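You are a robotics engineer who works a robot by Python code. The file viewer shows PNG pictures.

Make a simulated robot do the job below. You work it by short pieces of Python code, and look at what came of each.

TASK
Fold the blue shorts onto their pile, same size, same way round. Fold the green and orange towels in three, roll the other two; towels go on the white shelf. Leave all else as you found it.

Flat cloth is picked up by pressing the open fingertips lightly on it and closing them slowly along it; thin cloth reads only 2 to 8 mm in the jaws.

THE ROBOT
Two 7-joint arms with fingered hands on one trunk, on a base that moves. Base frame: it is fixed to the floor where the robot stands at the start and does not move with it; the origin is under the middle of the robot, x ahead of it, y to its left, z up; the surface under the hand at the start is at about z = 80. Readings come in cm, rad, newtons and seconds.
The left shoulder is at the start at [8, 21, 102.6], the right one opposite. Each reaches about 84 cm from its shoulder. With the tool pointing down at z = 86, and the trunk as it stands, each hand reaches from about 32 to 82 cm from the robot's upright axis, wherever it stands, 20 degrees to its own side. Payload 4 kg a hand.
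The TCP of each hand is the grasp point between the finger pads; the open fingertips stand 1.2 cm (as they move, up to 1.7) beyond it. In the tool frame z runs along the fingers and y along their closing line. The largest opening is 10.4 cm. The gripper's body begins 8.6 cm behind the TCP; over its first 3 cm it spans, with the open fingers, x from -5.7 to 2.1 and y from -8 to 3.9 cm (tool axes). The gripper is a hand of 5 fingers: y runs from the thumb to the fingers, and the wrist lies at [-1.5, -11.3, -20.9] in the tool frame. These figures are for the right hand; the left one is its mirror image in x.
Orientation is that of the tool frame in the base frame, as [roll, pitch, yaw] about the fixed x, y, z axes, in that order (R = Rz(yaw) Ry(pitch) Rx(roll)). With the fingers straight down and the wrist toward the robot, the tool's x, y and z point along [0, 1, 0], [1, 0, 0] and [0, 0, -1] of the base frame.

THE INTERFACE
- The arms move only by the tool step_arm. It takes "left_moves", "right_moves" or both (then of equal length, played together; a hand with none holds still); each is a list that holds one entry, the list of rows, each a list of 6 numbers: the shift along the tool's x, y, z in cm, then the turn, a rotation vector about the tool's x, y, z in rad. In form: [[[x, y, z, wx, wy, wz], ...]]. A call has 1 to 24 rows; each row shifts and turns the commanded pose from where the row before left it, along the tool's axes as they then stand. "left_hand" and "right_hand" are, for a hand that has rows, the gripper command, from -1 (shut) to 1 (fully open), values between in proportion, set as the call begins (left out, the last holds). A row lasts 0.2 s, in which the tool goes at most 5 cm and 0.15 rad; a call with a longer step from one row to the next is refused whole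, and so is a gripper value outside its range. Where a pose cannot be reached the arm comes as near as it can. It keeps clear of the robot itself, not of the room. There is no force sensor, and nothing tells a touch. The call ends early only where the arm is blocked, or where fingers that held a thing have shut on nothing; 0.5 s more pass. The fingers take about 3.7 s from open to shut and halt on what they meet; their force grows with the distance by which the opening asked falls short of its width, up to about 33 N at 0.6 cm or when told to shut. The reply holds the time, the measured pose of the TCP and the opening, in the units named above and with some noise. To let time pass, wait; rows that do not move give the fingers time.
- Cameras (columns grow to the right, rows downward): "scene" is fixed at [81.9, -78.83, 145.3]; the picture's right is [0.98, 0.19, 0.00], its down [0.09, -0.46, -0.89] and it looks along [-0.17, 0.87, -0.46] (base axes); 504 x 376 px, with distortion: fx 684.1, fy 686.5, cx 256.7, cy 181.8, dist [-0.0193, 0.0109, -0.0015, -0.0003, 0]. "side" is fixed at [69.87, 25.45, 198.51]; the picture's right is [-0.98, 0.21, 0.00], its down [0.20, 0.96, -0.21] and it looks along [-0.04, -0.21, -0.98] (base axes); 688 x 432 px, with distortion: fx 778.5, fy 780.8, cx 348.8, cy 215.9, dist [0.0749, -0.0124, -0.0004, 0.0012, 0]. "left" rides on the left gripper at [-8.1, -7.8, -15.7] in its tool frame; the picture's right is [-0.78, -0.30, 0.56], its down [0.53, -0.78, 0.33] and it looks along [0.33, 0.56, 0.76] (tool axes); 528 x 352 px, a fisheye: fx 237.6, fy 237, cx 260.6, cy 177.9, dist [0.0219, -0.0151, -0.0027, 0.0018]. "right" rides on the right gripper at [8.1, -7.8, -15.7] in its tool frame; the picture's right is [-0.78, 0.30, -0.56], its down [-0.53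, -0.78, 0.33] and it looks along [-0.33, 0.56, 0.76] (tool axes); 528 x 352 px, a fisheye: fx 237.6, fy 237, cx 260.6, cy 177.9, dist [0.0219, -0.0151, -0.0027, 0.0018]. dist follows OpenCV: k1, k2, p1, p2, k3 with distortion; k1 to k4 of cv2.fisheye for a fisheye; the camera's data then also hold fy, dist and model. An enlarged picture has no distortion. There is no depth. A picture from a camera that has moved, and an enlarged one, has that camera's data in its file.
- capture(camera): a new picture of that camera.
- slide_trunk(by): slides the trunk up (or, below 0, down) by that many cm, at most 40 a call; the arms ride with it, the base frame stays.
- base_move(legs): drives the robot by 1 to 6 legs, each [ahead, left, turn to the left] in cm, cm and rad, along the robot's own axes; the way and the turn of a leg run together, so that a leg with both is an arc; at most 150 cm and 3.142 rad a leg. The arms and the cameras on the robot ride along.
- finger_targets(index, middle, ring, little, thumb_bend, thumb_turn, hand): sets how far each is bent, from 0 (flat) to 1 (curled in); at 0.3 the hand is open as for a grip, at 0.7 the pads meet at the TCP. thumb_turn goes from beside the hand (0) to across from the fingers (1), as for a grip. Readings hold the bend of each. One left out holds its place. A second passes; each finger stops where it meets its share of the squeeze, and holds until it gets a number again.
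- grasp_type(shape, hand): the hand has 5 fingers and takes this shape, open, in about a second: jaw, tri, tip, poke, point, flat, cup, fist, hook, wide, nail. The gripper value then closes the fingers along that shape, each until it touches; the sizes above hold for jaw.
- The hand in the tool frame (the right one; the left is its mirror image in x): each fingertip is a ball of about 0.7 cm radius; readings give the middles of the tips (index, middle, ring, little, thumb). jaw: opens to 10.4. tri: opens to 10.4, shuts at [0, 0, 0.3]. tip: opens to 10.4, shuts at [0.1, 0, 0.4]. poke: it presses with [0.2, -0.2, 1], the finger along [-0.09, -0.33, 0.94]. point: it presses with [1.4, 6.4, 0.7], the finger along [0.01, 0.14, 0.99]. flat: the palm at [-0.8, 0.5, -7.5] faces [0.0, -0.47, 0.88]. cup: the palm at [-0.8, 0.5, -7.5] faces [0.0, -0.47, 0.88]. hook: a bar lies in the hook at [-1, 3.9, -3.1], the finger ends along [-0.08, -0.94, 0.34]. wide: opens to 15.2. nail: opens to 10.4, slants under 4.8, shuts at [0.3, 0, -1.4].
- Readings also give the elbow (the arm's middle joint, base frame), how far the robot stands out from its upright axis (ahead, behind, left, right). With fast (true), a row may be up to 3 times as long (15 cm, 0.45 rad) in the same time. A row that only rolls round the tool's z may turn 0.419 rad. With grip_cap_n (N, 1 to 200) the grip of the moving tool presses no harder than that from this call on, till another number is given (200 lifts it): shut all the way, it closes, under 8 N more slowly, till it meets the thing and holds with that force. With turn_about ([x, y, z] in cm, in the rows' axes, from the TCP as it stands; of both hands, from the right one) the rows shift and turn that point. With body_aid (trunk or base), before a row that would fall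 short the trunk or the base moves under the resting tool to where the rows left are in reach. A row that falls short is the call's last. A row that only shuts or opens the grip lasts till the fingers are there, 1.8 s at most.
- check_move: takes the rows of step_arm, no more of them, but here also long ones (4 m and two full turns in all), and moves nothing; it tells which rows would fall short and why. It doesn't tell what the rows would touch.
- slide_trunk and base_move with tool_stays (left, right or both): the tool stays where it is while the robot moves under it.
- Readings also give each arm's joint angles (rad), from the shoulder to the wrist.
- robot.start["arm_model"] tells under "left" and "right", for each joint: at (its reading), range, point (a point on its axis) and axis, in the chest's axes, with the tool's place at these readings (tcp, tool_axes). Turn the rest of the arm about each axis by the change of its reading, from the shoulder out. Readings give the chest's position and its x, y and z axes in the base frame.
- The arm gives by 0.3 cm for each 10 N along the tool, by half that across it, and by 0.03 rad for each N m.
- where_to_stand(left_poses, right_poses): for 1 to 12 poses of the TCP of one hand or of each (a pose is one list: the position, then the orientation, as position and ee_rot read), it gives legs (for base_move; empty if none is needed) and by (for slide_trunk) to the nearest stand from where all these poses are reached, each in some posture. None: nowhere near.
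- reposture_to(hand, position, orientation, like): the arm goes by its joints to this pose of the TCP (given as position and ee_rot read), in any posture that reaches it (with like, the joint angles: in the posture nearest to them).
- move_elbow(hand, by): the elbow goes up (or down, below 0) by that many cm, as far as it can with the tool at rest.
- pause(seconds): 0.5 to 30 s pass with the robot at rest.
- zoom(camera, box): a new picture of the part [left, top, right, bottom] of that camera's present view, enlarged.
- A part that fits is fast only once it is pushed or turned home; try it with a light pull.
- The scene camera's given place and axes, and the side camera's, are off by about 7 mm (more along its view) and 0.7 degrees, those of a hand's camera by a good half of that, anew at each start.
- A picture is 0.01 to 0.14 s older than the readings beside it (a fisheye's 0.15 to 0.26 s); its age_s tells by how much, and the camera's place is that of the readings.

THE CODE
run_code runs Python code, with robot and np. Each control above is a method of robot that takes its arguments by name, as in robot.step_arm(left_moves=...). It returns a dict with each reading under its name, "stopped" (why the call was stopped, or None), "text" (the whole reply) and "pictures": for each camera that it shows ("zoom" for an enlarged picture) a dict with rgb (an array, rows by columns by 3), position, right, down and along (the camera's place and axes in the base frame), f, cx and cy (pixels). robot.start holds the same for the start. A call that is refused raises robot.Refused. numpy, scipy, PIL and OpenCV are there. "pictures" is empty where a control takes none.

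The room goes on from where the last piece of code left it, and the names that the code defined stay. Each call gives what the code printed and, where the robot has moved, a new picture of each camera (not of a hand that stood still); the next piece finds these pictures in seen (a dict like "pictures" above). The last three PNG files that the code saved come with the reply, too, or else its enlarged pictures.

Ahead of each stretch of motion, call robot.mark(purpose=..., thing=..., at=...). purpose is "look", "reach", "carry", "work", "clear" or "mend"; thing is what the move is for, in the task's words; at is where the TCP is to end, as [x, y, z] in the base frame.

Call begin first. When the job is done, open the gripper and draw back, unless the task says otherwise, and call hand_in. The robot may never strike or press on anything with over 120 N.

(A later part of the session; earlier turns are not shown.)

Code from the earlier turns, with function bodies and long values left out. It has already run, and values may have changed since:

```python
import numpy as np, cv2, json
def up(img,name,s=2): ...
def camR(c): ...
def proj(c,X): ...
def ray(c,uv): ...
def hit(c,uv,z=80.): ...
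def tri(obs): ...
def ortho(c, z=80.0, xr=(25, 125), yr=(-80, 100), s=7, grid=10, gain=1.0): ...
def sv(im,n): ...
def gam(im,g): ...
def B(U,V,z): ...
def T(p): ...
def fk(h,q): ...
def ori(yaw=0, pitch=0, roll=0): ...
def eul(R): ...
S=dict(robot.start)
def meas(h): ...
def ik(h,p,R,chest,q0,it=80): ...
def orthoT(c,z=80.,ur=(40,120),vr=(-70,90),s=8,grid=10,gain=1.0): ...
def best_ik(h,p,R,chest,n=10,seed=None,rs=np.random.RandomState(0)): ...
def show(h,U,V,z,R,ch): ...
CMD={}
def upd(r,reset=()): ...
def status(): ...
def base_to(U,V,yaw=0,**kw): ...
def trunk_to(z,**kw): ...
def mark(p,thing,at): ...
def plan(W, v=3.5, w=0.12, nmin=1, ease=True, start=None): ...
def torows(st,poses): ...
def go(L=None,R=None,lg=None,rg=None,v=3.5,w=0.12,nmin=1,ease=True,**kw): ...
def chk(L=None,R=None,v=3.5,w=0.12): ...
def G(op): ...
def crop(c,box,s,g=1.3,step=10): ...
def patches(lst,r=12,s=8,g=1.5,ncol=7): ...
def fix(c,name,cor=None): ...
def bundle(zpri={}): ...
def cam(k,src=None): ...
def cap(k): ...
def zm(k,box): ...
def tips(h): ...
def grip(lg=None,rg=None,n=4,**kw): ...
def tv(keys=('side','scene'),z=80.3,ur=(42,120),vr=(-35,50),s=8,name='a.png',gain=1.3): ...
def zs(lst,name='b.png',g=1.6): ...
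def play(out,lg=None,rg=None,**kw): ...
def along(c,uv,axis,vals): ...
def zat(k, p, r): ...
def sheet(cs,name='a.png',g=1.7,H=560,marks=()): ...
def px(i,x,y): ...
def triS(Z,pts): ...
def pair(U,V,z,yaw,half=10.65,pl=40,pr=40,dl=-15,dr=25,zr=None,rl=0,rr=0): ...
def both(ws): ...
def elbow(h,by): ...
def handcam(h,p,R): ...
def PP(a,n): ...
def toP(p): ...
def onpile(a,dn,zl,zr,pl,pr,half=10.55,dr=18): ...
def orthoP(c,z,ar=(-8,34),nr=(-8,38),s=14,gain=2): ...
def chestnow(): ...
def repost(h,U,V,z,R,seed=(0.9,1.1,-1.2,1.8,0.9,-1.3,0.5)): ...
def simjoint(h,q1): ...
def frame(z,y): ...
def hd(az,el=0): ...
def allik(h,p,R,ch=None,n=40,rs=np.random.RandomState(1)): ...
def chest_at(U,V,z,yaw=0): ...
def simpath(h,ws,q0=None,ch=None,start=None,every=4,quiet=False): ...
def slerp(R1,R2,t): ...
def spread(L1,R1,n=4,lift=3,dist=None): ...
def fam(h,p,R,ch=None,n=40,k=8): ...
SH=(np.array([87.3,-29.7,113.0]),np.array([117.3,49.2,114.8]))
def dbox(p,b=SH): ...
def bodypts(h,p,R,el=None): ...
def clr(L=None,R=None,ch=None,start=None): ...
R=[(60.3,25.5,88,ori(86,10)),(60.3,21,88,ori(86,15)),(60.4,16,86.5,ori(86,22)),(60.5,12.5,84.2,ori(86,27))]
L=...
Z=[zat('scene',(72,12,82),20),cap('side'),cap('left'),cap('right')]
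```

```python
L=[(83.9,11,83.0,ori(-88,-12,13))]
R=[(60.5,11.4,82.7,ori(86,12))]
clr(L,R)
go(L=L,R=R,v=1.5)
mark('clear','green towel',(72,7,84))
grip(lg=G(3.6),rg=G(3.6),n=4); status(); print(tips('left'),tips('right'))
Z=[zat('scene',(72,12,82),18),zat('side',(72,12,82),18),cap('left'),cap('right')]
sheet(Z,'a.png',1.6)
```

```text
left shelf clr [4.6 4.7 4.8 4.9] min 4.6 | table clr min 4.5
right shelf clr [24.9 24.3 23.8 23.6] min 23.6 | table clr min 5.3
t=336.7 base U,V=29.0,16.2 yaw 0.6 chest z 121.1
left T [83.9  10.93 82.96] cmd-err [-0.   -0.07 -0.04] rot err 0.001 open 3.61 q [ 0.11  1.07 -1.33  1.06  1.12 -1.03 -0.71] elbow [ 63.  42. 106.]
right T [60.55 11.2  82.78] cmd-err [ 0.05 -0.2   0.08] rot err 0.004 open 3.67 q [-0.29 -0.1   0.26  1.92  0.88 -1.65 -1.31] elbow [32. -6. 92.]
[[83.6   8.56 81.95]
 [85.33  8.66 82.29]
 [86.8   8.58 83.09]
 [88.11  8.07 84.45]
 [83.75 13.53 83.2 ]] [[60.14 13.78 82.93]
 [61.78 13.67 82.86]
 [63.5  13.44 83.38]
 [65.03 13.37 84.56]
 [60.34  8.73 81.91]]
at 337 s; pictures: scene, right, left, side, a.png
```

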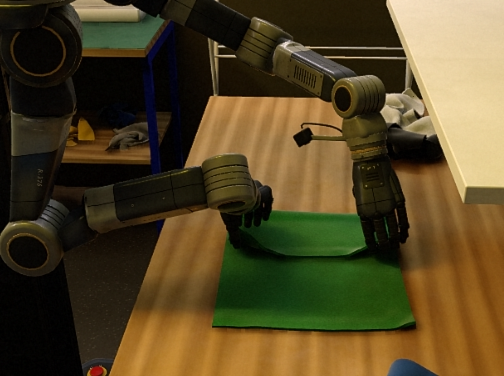

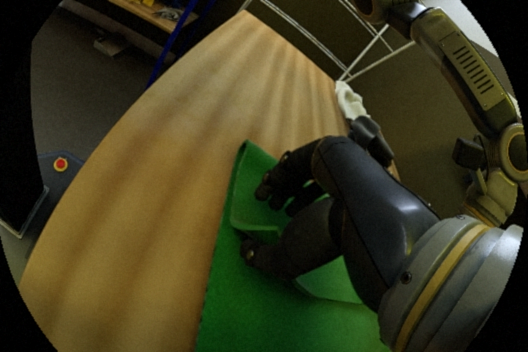

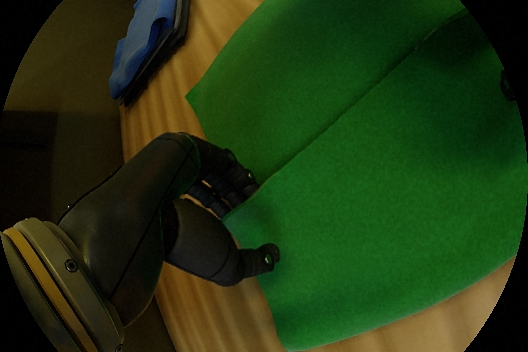

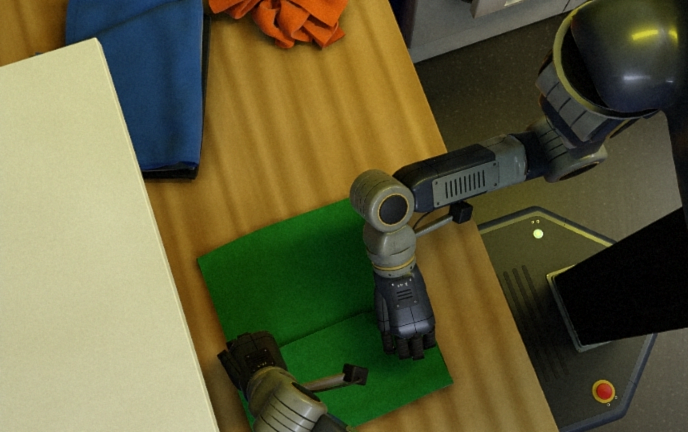

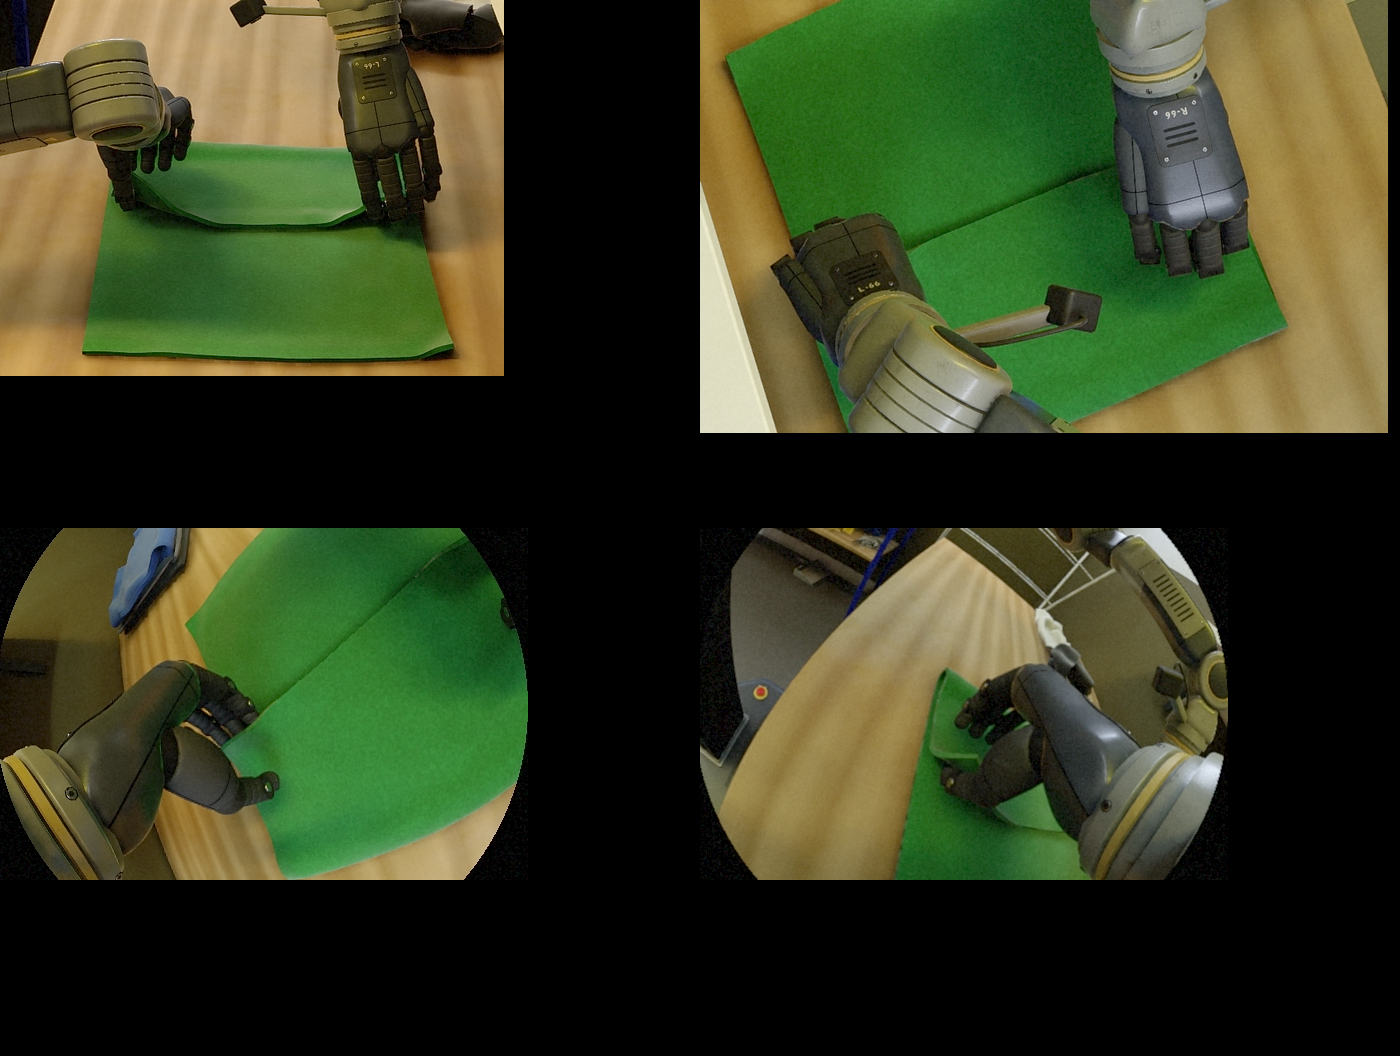

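```python
L=[(83.9,8,83.0,ori(-88,-6,10)),(84.2,5.5,83.5,ori(-88,-5,10)),(84.2,4.5,85,ori(-88,-4,10))]
R=[(60.5,8.4,82.7,ori(86,5)),(60.5,5.6,83.0,ori(87,4)),(60.3,4.0,85,ori(88,4))]
clr(L,R); chk(L=L,R=R)
go(L=L,R=R,v=2.0); status()
mark('reach','green towel',(73,-8,85))
base_to(30.3,3.5,0.6); status()
Z=[zat('scene',(72,5,82),22),cap('side'),cap('left'),cap('right')]
sheet(Z,'a.png',1.6)
tv(('side','scene'),z=80.8,ur=(50,95),vr=(-20,30),s=12,name='b.png')
```

```text
left shelf clr [4.8 4.6 4.3 3.7 3.1] min 3.1 | table clr min 4.6
right shelf clr [23.3 22.8 22.4 22.  21.6] min 21.6 | table clr min 5.4
5 rows; every row is in reach
t=339.1 base U,V=29.0,16.2 yaw 0.6 chest z 121.0
left T [84.2   4.48 84.99] cmd-err [ 0.   -0.02 -0.01] rot err 0.006 open 3.61 q [-0.04  1.11 -1.24  0.91  1.27 -0.98 -0.8 ] elbow [ 63.  38. 107.]
right T [60.39  3.81 85.06] cmd-err [ 0.09 -0.19  0.06] rot err 0.006 open 3.67 q [-0.2  -0.    0.38  2.    0.78 -1.97 -1.38] elbow [35. -4. 91.]
t=341.0 base U,V=30.3,3.7 yaw 0.3 chest z 121.0
left T [85.54 -8.41 84.94] cmd-err [0. 0. 0.] rot err 0.000 open 3.61 q [-0.04  1.11 -1.24  0.9   1.27 -0.98 -0.8 ] elbow [ 65.  25. 107.]
right T [61.73 -8.96 85.07] cmd-err [0. 0. 0.] rot err 0.000 open 3.67 q [-0.19 -0.    0.38  2.    0.78 -1.97 -1.38] elbow [ 36. -17.  91.]
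at 341 s; pictures: scene, right, left, side, a.png, b.png
```

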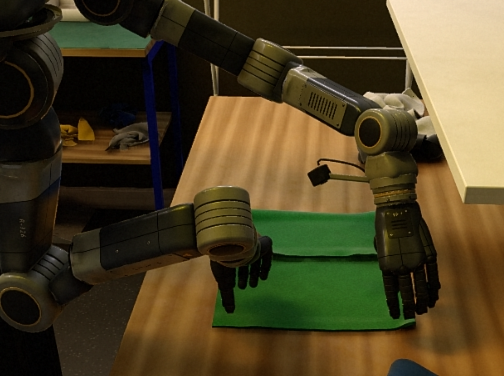

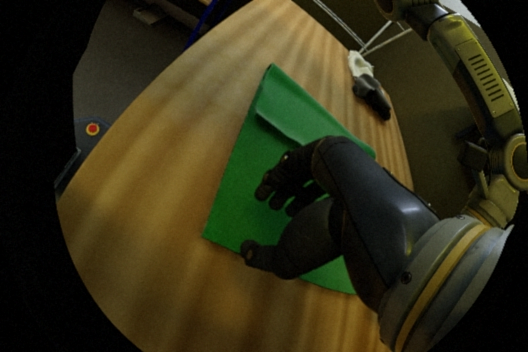

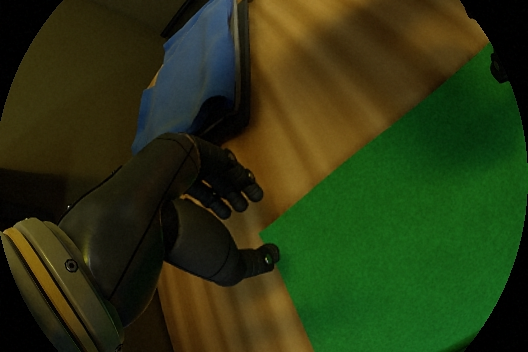

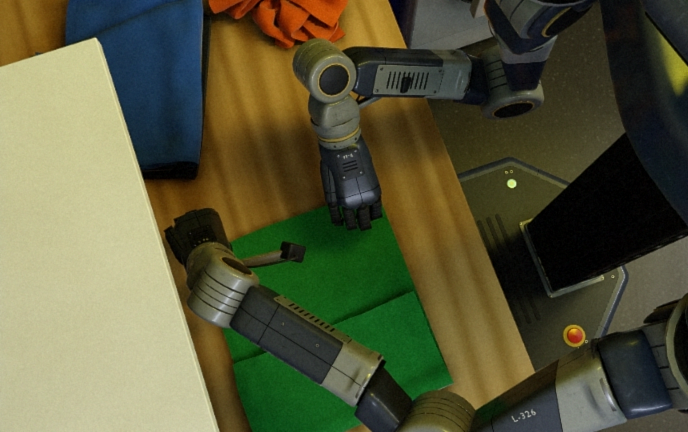

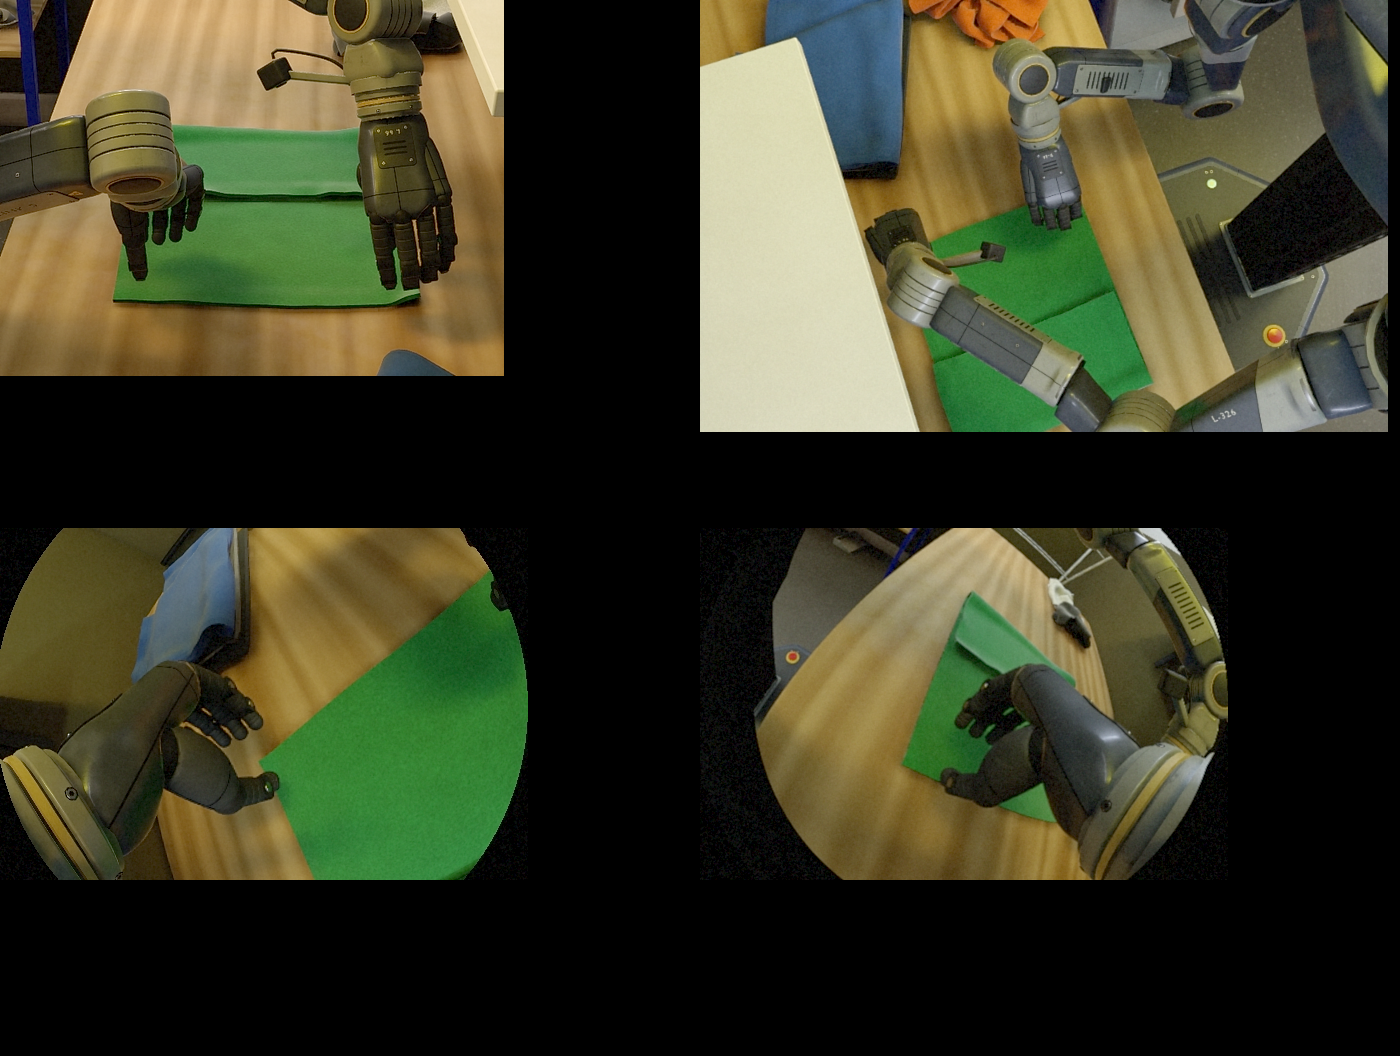

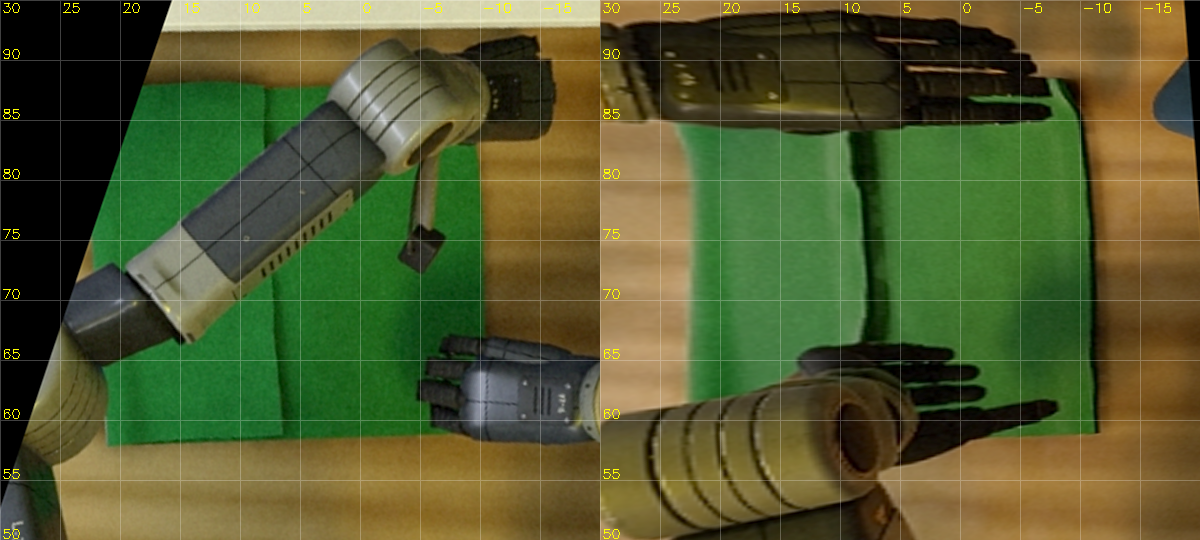

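```python
cl,cr=Z[2],Z[3]
print('far corner',T(hit(cl,px(2,260,762),80.6)).round(1),'edge',T(hit(cl,px(2,300,730),80.6)).round(1),'near corner',T(hit(cr,px(3,903,765),80.5)).round(1),'edge',T(hit(cr,px(3,940,782),80.2)).round(1))
L=[(85.5,-7.8,82.6,ori(-87,-4,5)),(85.5,-7.8,81.15,ori(-87,-3.5,4))]
R=[(61.1,-8.9,82.6,ori(89,6)),(61.1,-8.9,81.2,ori(89,6))]
clr(L,R); chk(L=L,R=R)
mark('reach','green towel',(73,-8.3,81.2))
go(L=L,R=R,lg=G(3.9),rg=G(3.9),v=1.5); status(); print(tips('left'),tips('right'))
Z=[zat('scene',(73,-8,82),18),zat('left',(85.5,-7.8,81),8),zat('right',(61.1,-8.9,81),8)]
sheet(Z,'a.png',1.7)
```

```text
far corner [89.1 -9.  80.6] edge [83.5 -9.6 80.6] near corner [ 58.7 -10.9  80.5] edge [ 62.9 -10.7  80.2]
left shelf clr [2.8 3.7 5. ] min 2.8 | table clr min 3.4
right shelf clr [21.1 21.7 22.3] min 21.1 | table clr min 4.0
3 rows; every row is in reach
t=342.4 base U,V=30.3,3.7 yaw 0.3 chest z 121.1
left T [85.48 -7.85 81.39] cmd-err [-0.02 -0.05  0.24] rot err 0.009 open 3.84 q [-0.1   1.07 -1.17  0.73  1.37 -0.98 -0.94] elbow [ 64.  24. 106.]
right T [61.06 -8.89 81.44] cmd-err [-0.04  0.01  0.24] rot err 0.007 open 3.95 q [-0.19 -0.08  0.37  1.91  0.8  -1.87 -1.49] elbow [ 34. -18.  91.]
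[[ 84.96 -10.49  80.84]
 [ 86.73 -10.36  80.96]
 [ 88.39 -10.32  81.39]
 [ 89.83 -10.64  82.77]
 [ 85.37  -5.07  81.25]] [[ 60.55  -6.27  81.32]
 [ 62.22  -6.35  81.26]
 [ 63.91  -6.24  81.72]
 [ 65.34  -6.11  82.98]
 [ 61.   -11.66  80.88]]
at 342 s; pictures: scene, right, left, side, a.png
```

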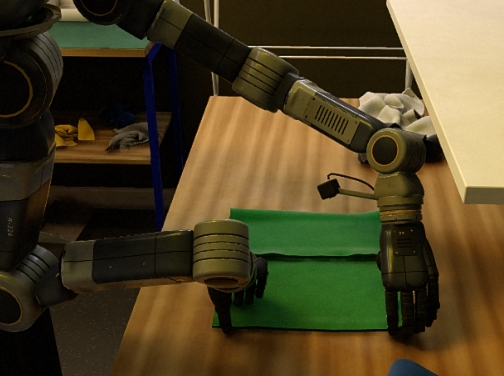

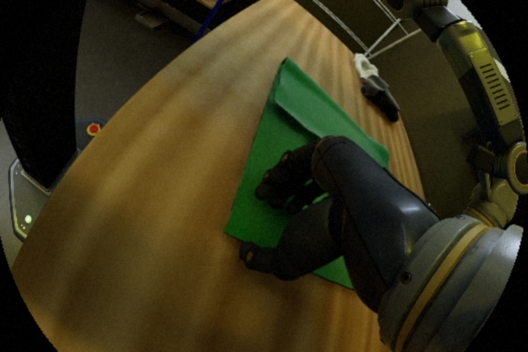

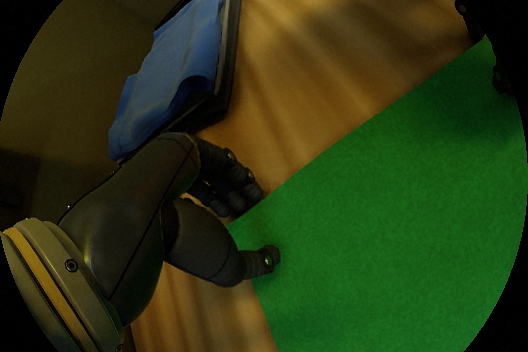

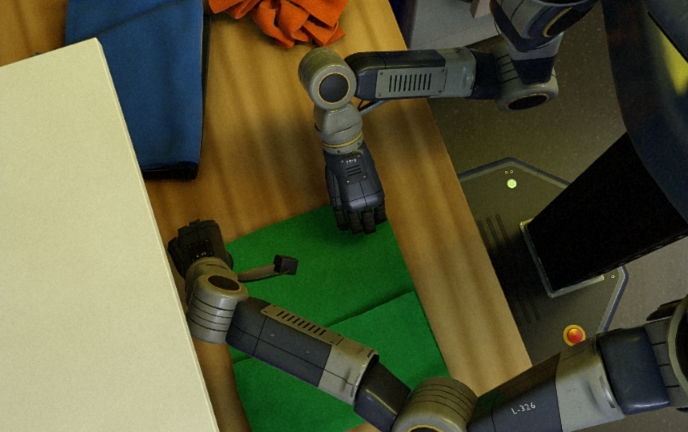

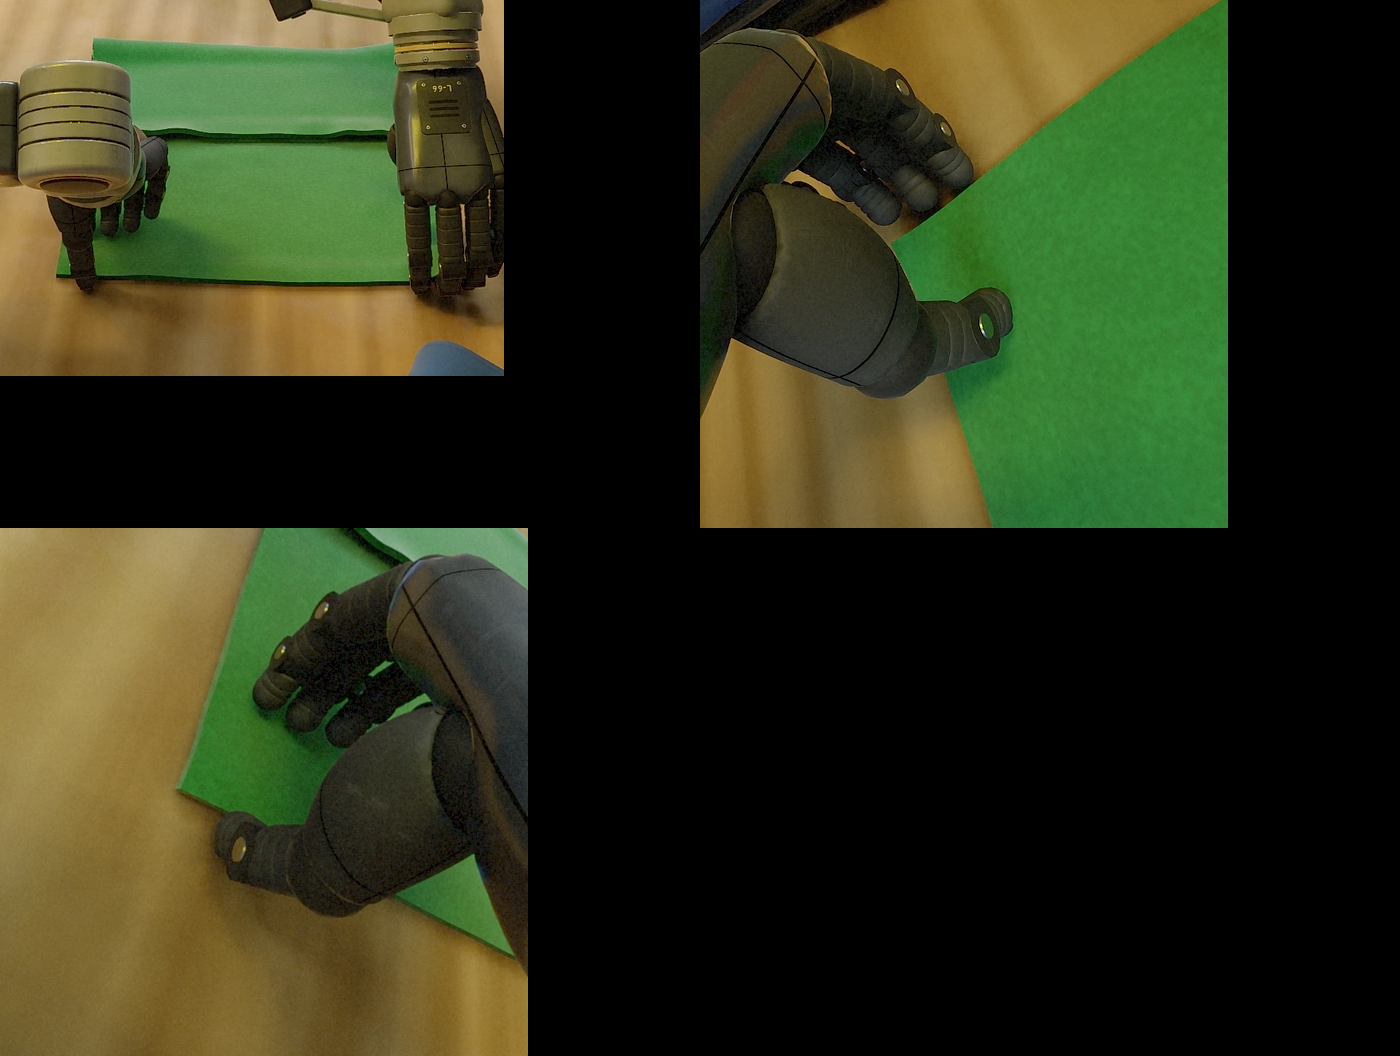

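```python
grip(lg=-1,rg=-1,n=3,grip_cap_n=20); status(); print(tips('left'),tips('right'))
Z=[zat('scene',(73,-8,82),18),zat('left',(85.5,-7.8,81),8),zat('right',(61.1,-8.9,81),8)]
sheet(Z,'a.png',1.7)
L=[(85.3,-5.5,84.5,ori(-87,0,11)),(85.0,-1,87.2,ori(-87,4,19)),(85.0,6,88,ori(-87,10,22)),(85.0,13,87,ori(-87,16,19)),(85.0,17.3,84.8,ori(-87,20,12))]
R=[(61,-6.6,84.6,ori(89,3)),(61,-2,87.5,ori(89,-1)),(60.8,5,88.3,ori(89,-7)),(60.7,12,87.2,ori(89,-14)),(60.6,16.2,84.8,ori(89,-18))]
clr(L,R); chk(L=L,R=R)
```

```text
t=345.5 base U,V=30.3,3.7 yaw 0.3 chest z 121.0
left T [85.52 -7.87 81.45] cmd-err [ 0.02 -0.07  0.3 ] rot err 0.002 open 0.0 q [-0.1   1.07 -1.17  0.72  1.37 -0.99 -0.94] elbow [ 64.  24. 106.]
right T [61.16 -8.82 81.43] cmd-err [0.06 0.08 0.23] rot err 0.003 open 0.0 q [-0.19 -0.08  0.38  1.91  0.81 -1.87 -1.5 ] elbow [ 34. -18.  91.]
[[84.9  -8.11 80.97]
 [86.69 -7.97 81.04]
 [88.24 -7.76 81.61]
 [89.78 -7.9  83.01]
 [85.42 -6.61 81.24]] [[60.53 -8.34 80.97]
 [62.13 -8.34 80.99]
 [64.01 -8.9  81.3 ]
 [65.48 -8.85 82.54]
 [61.14 -9.96 80.85]]
left shelf clr [4.2 3.7 4.1 4.9 5.3 5.7 5.9 6.5 7.2 7.9] min 3.7 | table clr min 4.8
right shelf clr [21.6 20.8 20.1 19.8 19.8 19.8 19.8 19.9 20.1 20.2] min 19.8 | table clr min 5.4
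10 rows; every row is in reach
at 345 s; pictures: scene, right, left, side, a.png
```

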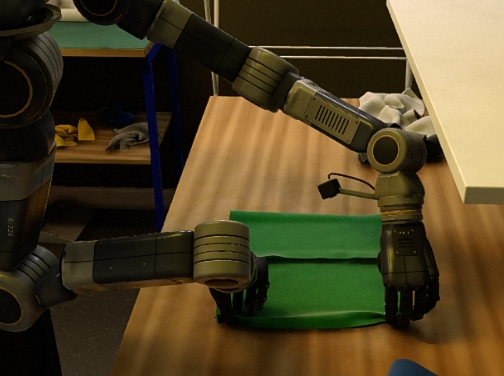

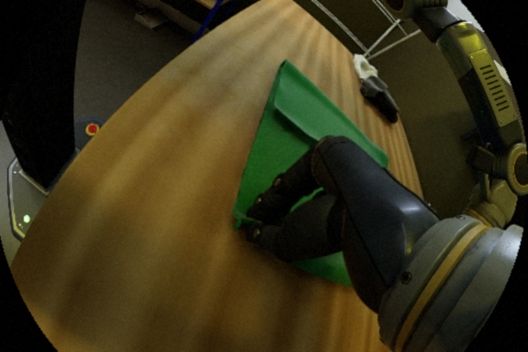

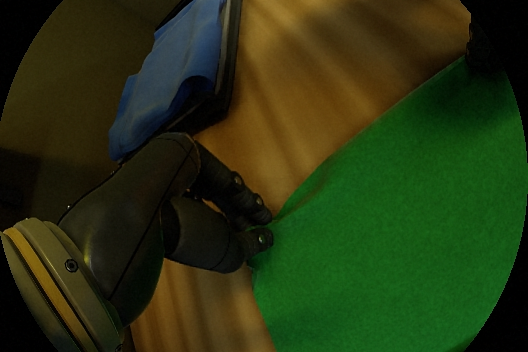

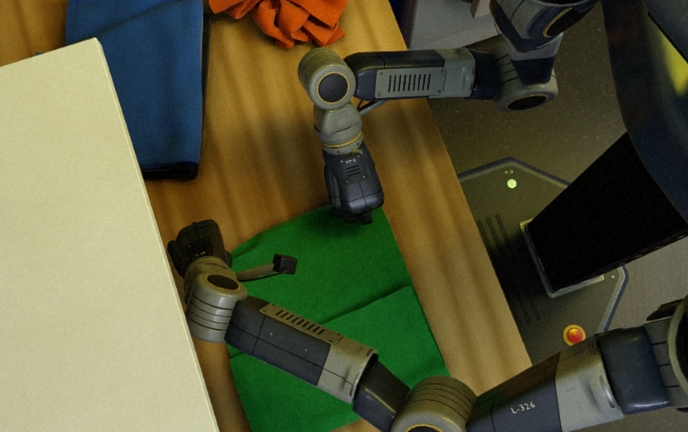

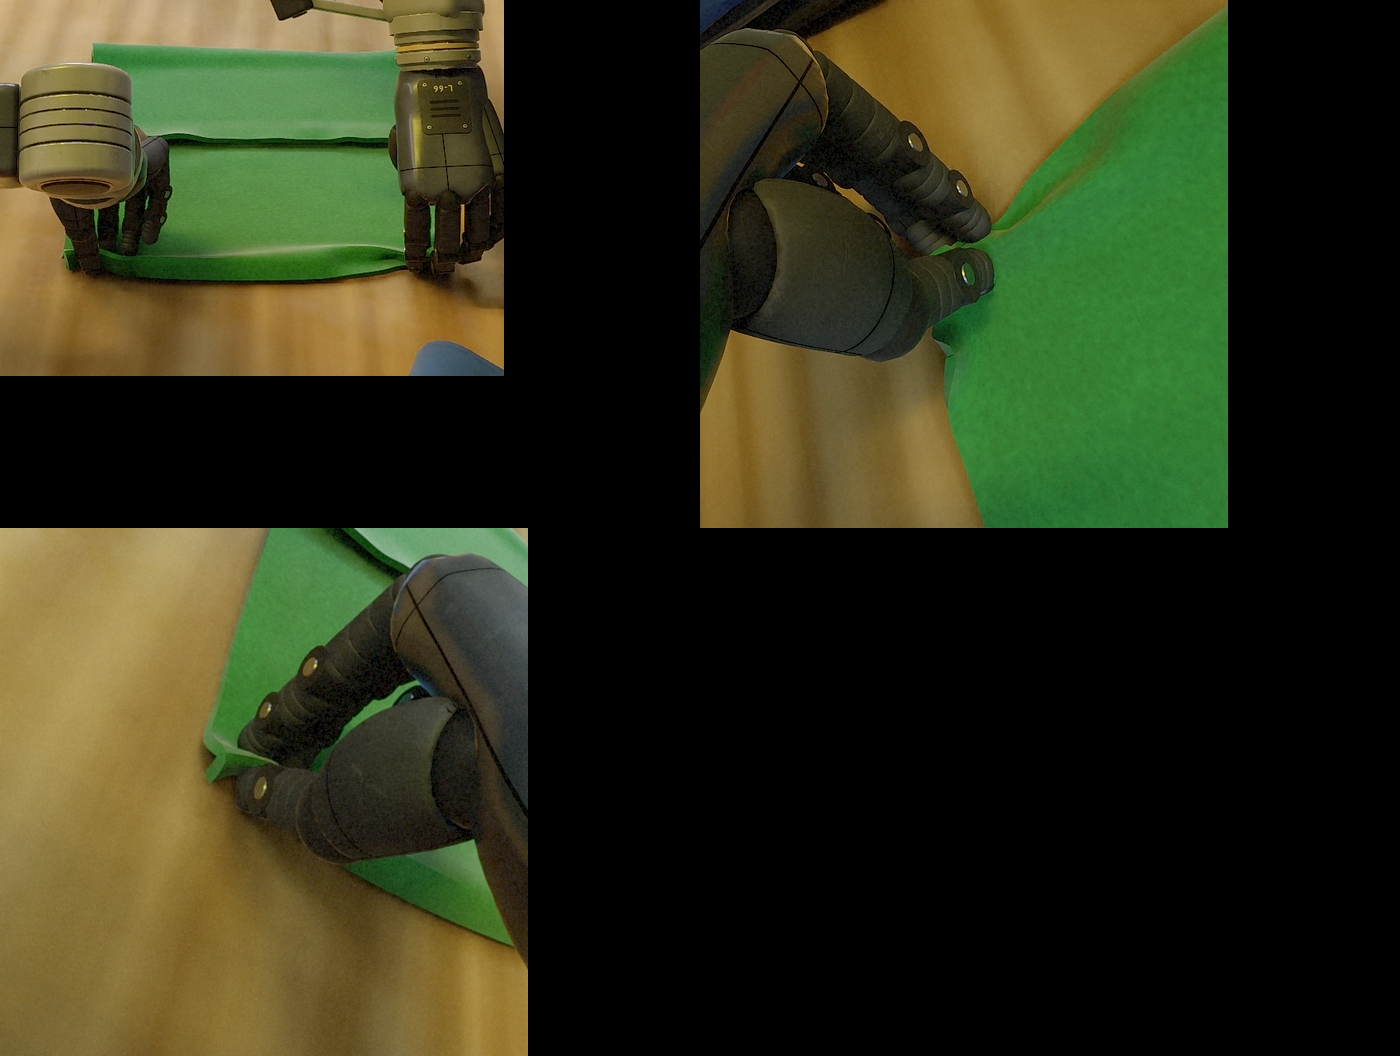

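```python
mark('work','green towel',(73,16.5,84))
go(L=L[:2],R=R[:2],v=2.0); status()
Z=[zat('scene',(73,-2,84),18),zat('left',L[1][:3],10),zat('right',R[1][:3],10),cap('side')]
sheet(Z,'a.png',1.7)
```

```text
t=348.1 base U,V=30.3,3.7 yaw 0.3 chest z 121.0
left T [84.94 -0.94 87.21] cmd-err [-0.06  0.06  0.01] rot err 0.003 open 0.0 q [ 0.35  0.95 -1.27  1.32  1.17 -0.92 -0.9 ] elbow [ 60.  35. 103.]
right T [61.03 -2.09 87.44] cmd-err [ 0.03 -0.09 -0.06] rot err 0.004 open 0.0 q [-0.36  0.06  0.19  2.08  0.64 -1.92 -1.09] elbow [ 38. -17.  91.]
at 348 s; pictures: scene, right, left, side, a.png
```

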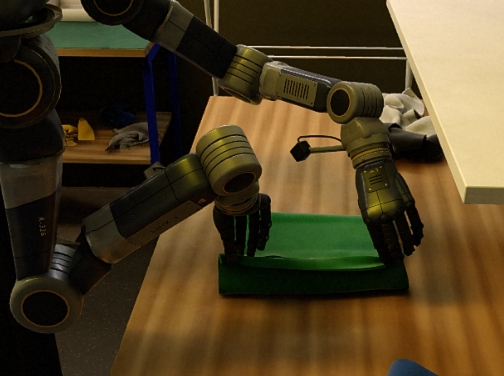

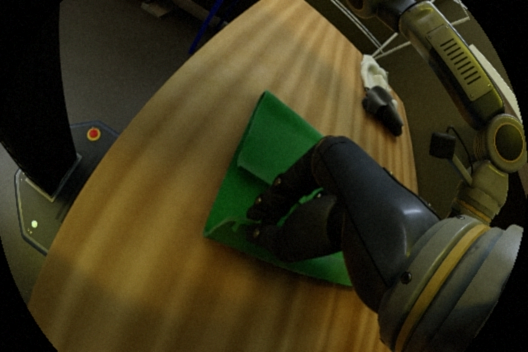

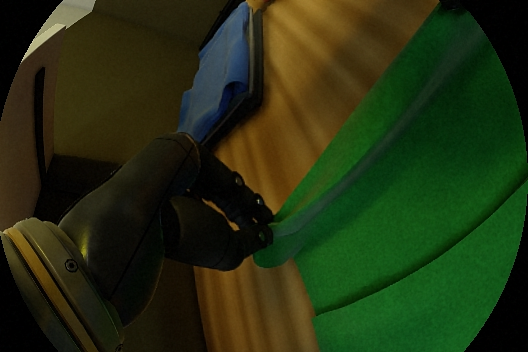

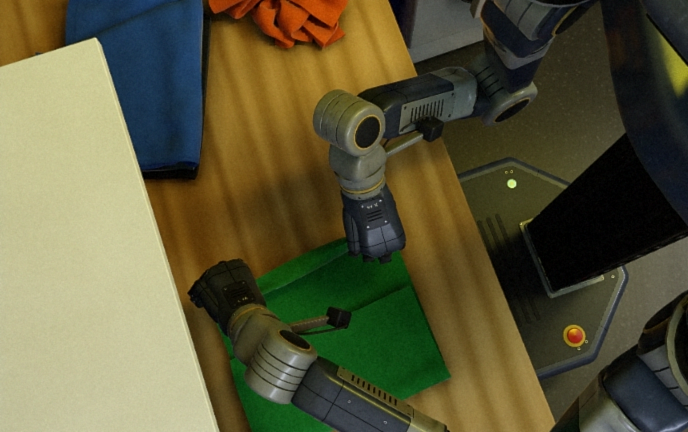

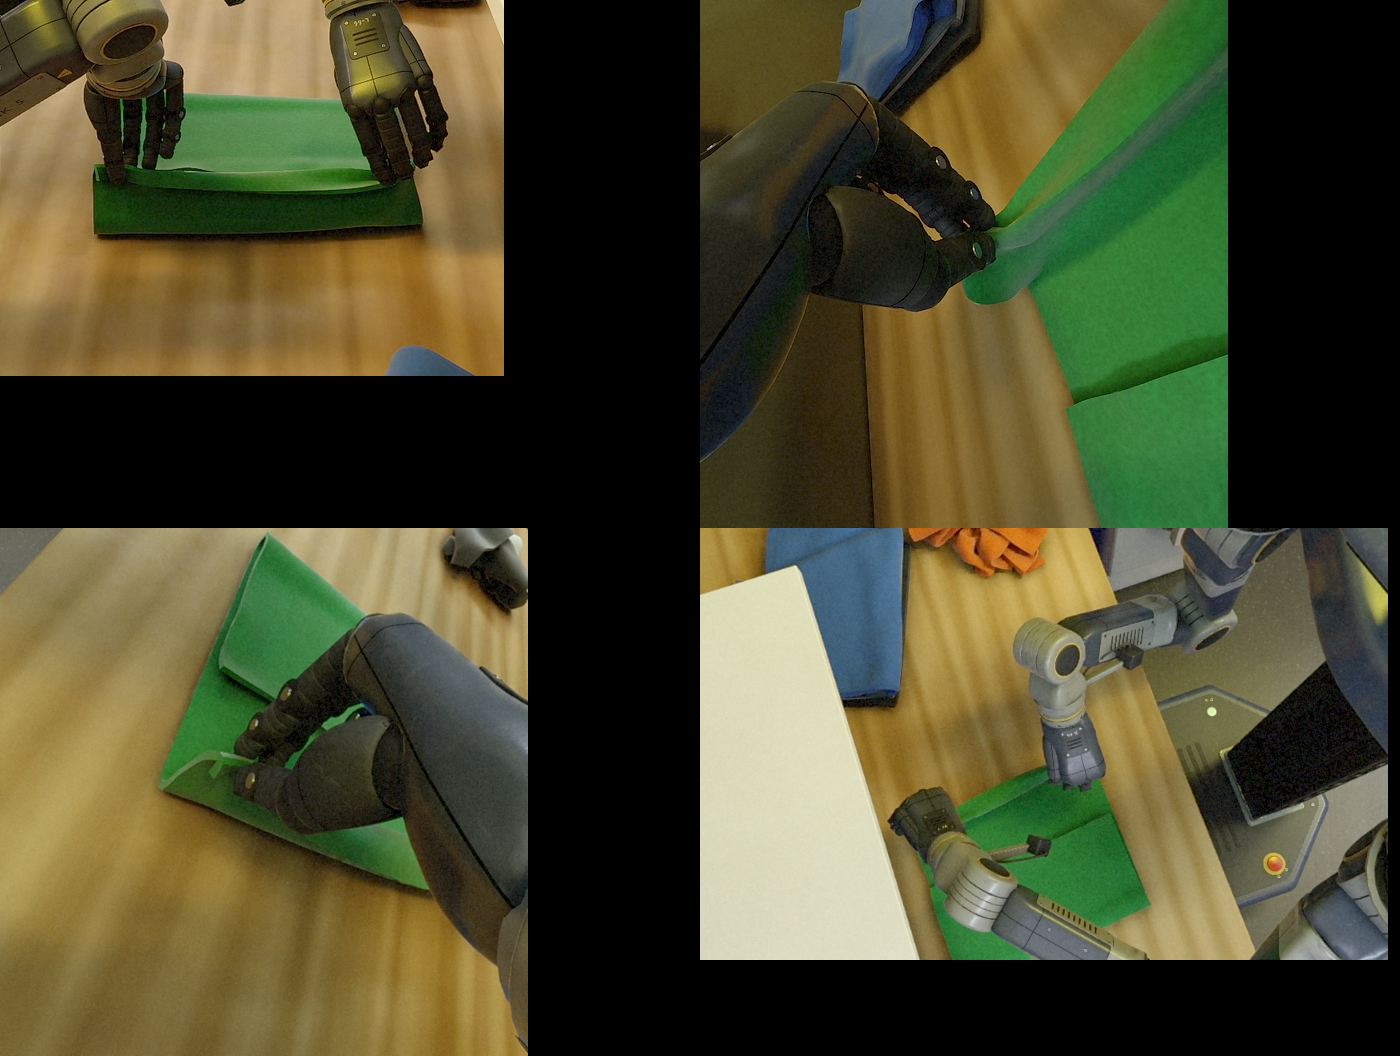

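```python
go(L=L[2:],R=R[2:],v=2.2); status()
Z=[zat('scene',(73,12,83),18),cap('left'),cap('right'),zat('side',(73,12,82),20)]
sheet(Z,'a.png',1.7)
tv(('side','left'),z=81.2,ur=(50,95),vr=(-5,35),s=14,name='b.png')
```

```text
t=351.0 base U,V=30.3,3.7 yaw 0.3 chest z 121.1
left T [84.89 17.46 84.76] cmd-err [-0.11  0.16 -0.04] rot err 0.007 open 0.0 q [ 0.77  0.83 -1.13  1.08  1.73 -1.26 -1.67] elbow [ 52.  41. 100.]
right T [60.6  16.19 84.77] cmd-err [ 0.   -0.01 -0.03] rot err 0.004 open 0.0 q [-0.77  0.46 -0.16  1.58  0.26 -1.74 -0.54] elbow [ 47. -10.  93.]
at 351 s; pictures: scene, right, left, side, a.png, b.png
```

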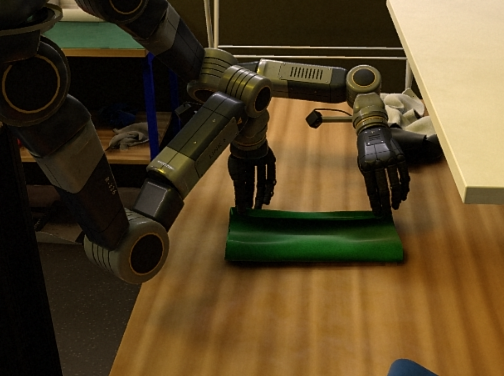

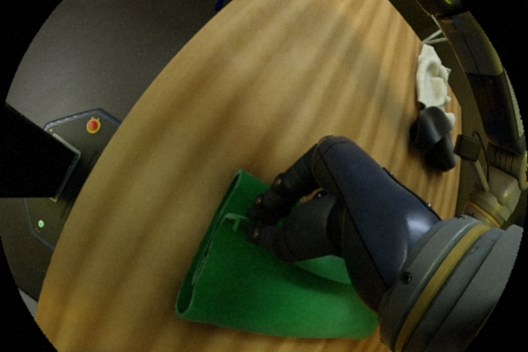

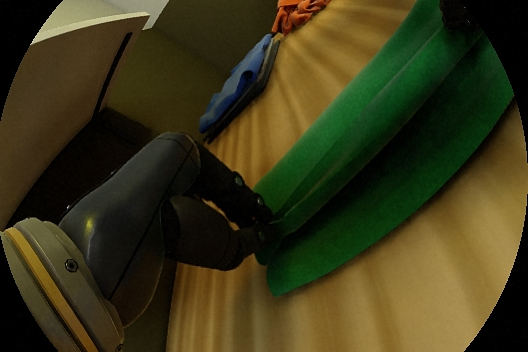

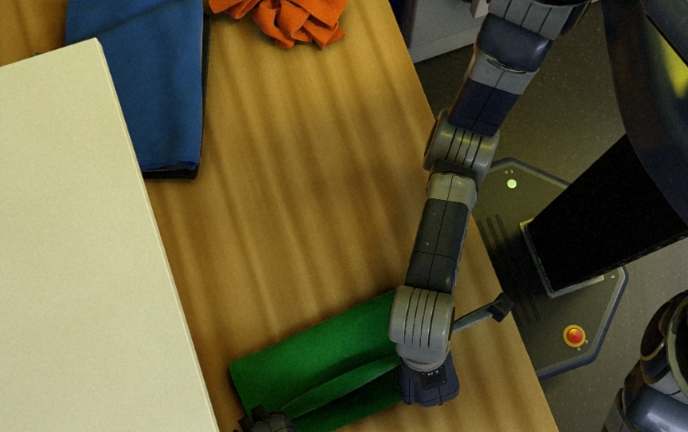

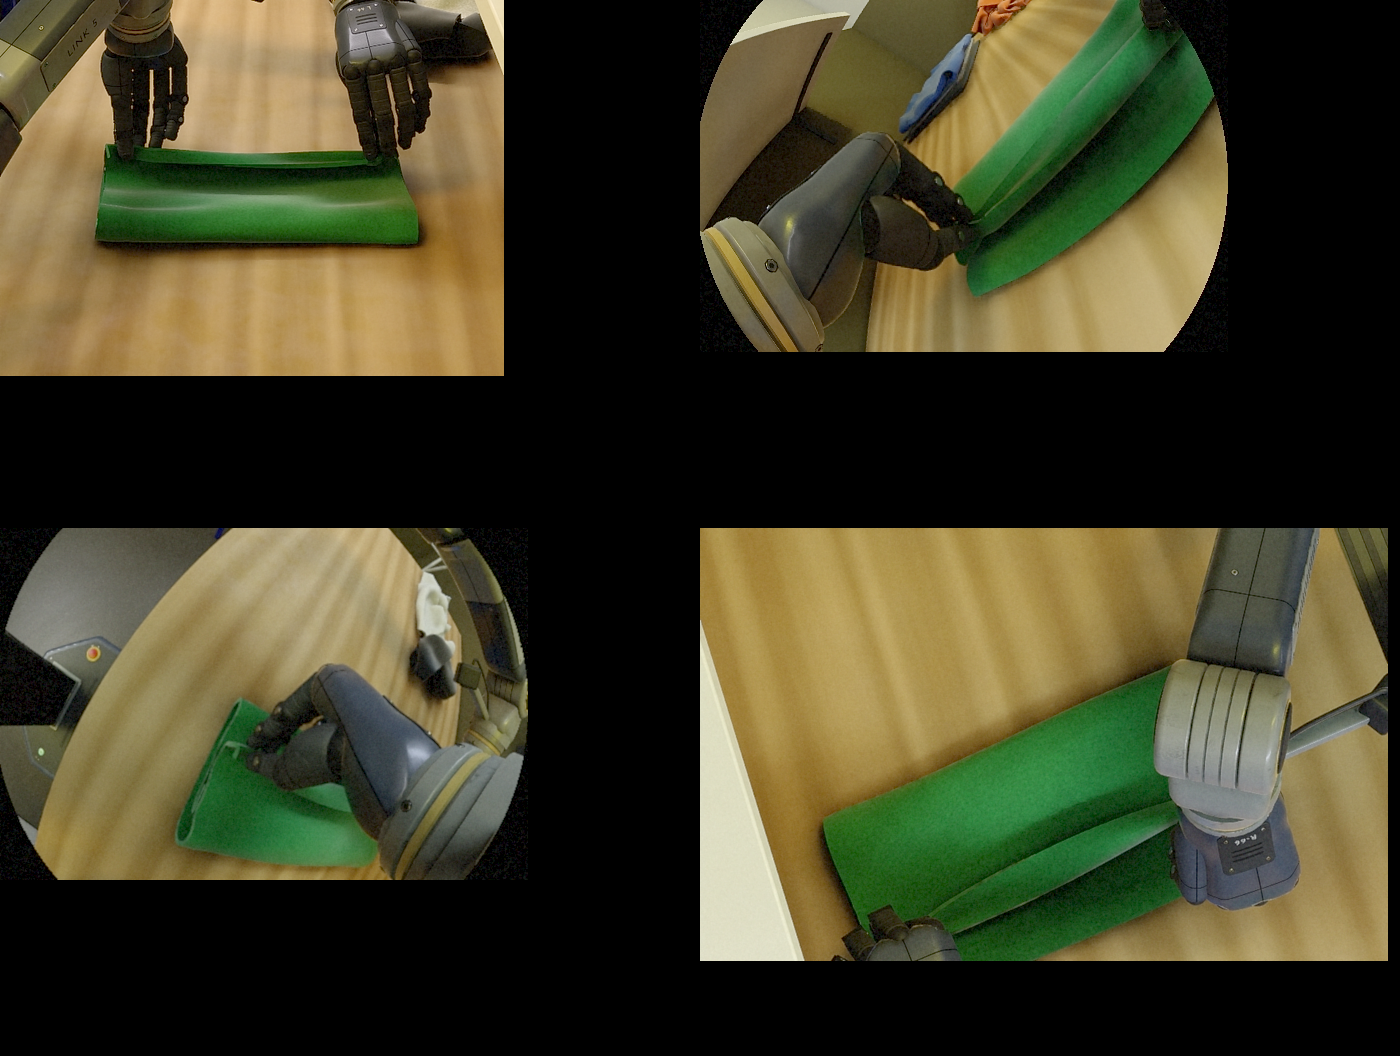

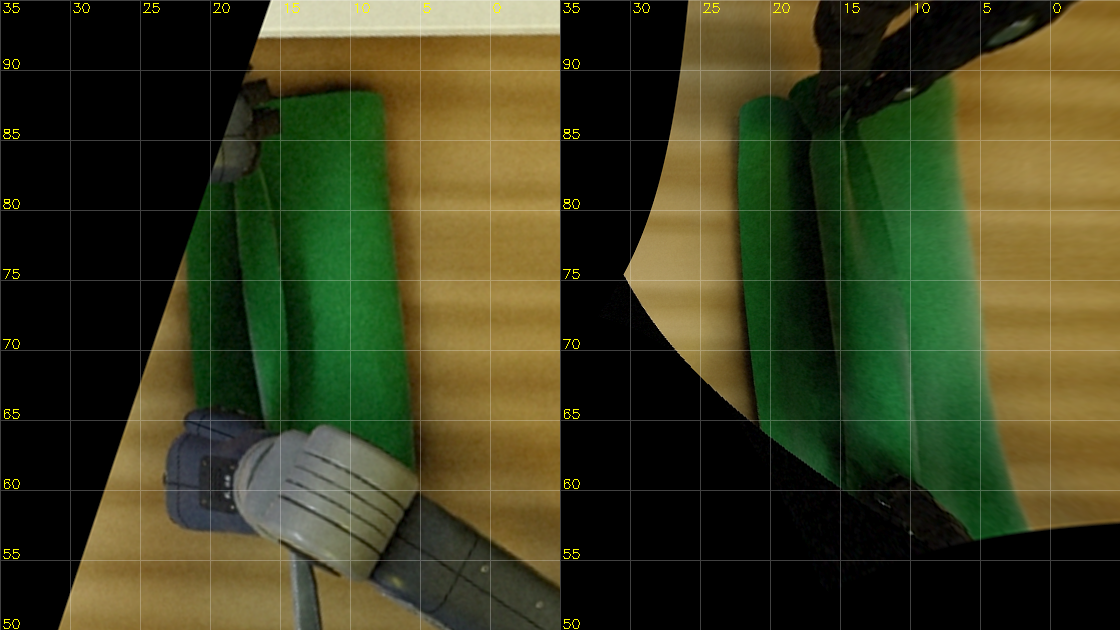

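```python
L=[(85.0,18.0,83.6,ori(-87,10,8))]; R=[(60.7,16.5,83.5,ori(89,-10))]
go(L=L,R=R,v=1.5)
mark('clear','green towel',(73,24,86))
grip(lg=G(3.6),rg=G(3.6),n=4)
L=[(85,21,83.5,ori(-87,4,8)),(85,24,83.8,ori(-87,2,10)),(83.5,26,86,ori(-82,3,14))]; R=[(60.7,19.6,83.4,ori(89,-3)),(60.7,22.6,83.6,ori(88,-1)),(60.7,24.5,86.5,ori(84,2))]
if clr(L,R)>2.5: go(L=L,R=R,v=2.0)
status()
Z=[zat('scene',(73,12,83),18),cap('left'),cap('right'),zat('side',(73,12,82),20)]
sheet(Z,'a.png',1.7)
tv(('side','scene'),z=81.5,ur=(50,95),vr=(-5,35),s=14,name='b.png')
```

```text
left shelf clr [5.6 4.8 4.6 5.2 5.8] min 4.6 | table clr min 6.1
right shelf clr [20.8 21.1 21.3 21.5 21.5] min 20.8 | table clr min 5.4
t=356.2 base U,V=30.3,3.7 yaw 0.3 chest z 121.0
left T [83.41 25.94 85.97] cmd-err [-0.09 -0.06 -0.03] rot err 0.004 open 3.61 q [ 1.    0.92 -1.28  1.35  1.47 -1.23 -1.39] elbow [ 49.  45. 102.]
right T [60.66 24.53 86.41] cmd-err [-0.04  0.03 -0.09] rot err 0.006 open 3.7 q [-0.82  0.43 -0.13  1.57  0.37 -1.39 -0.46] elbow [ 46. -10.  93.]
at 356 s; pictures: scene, right, left, side, a.png, b.png
```

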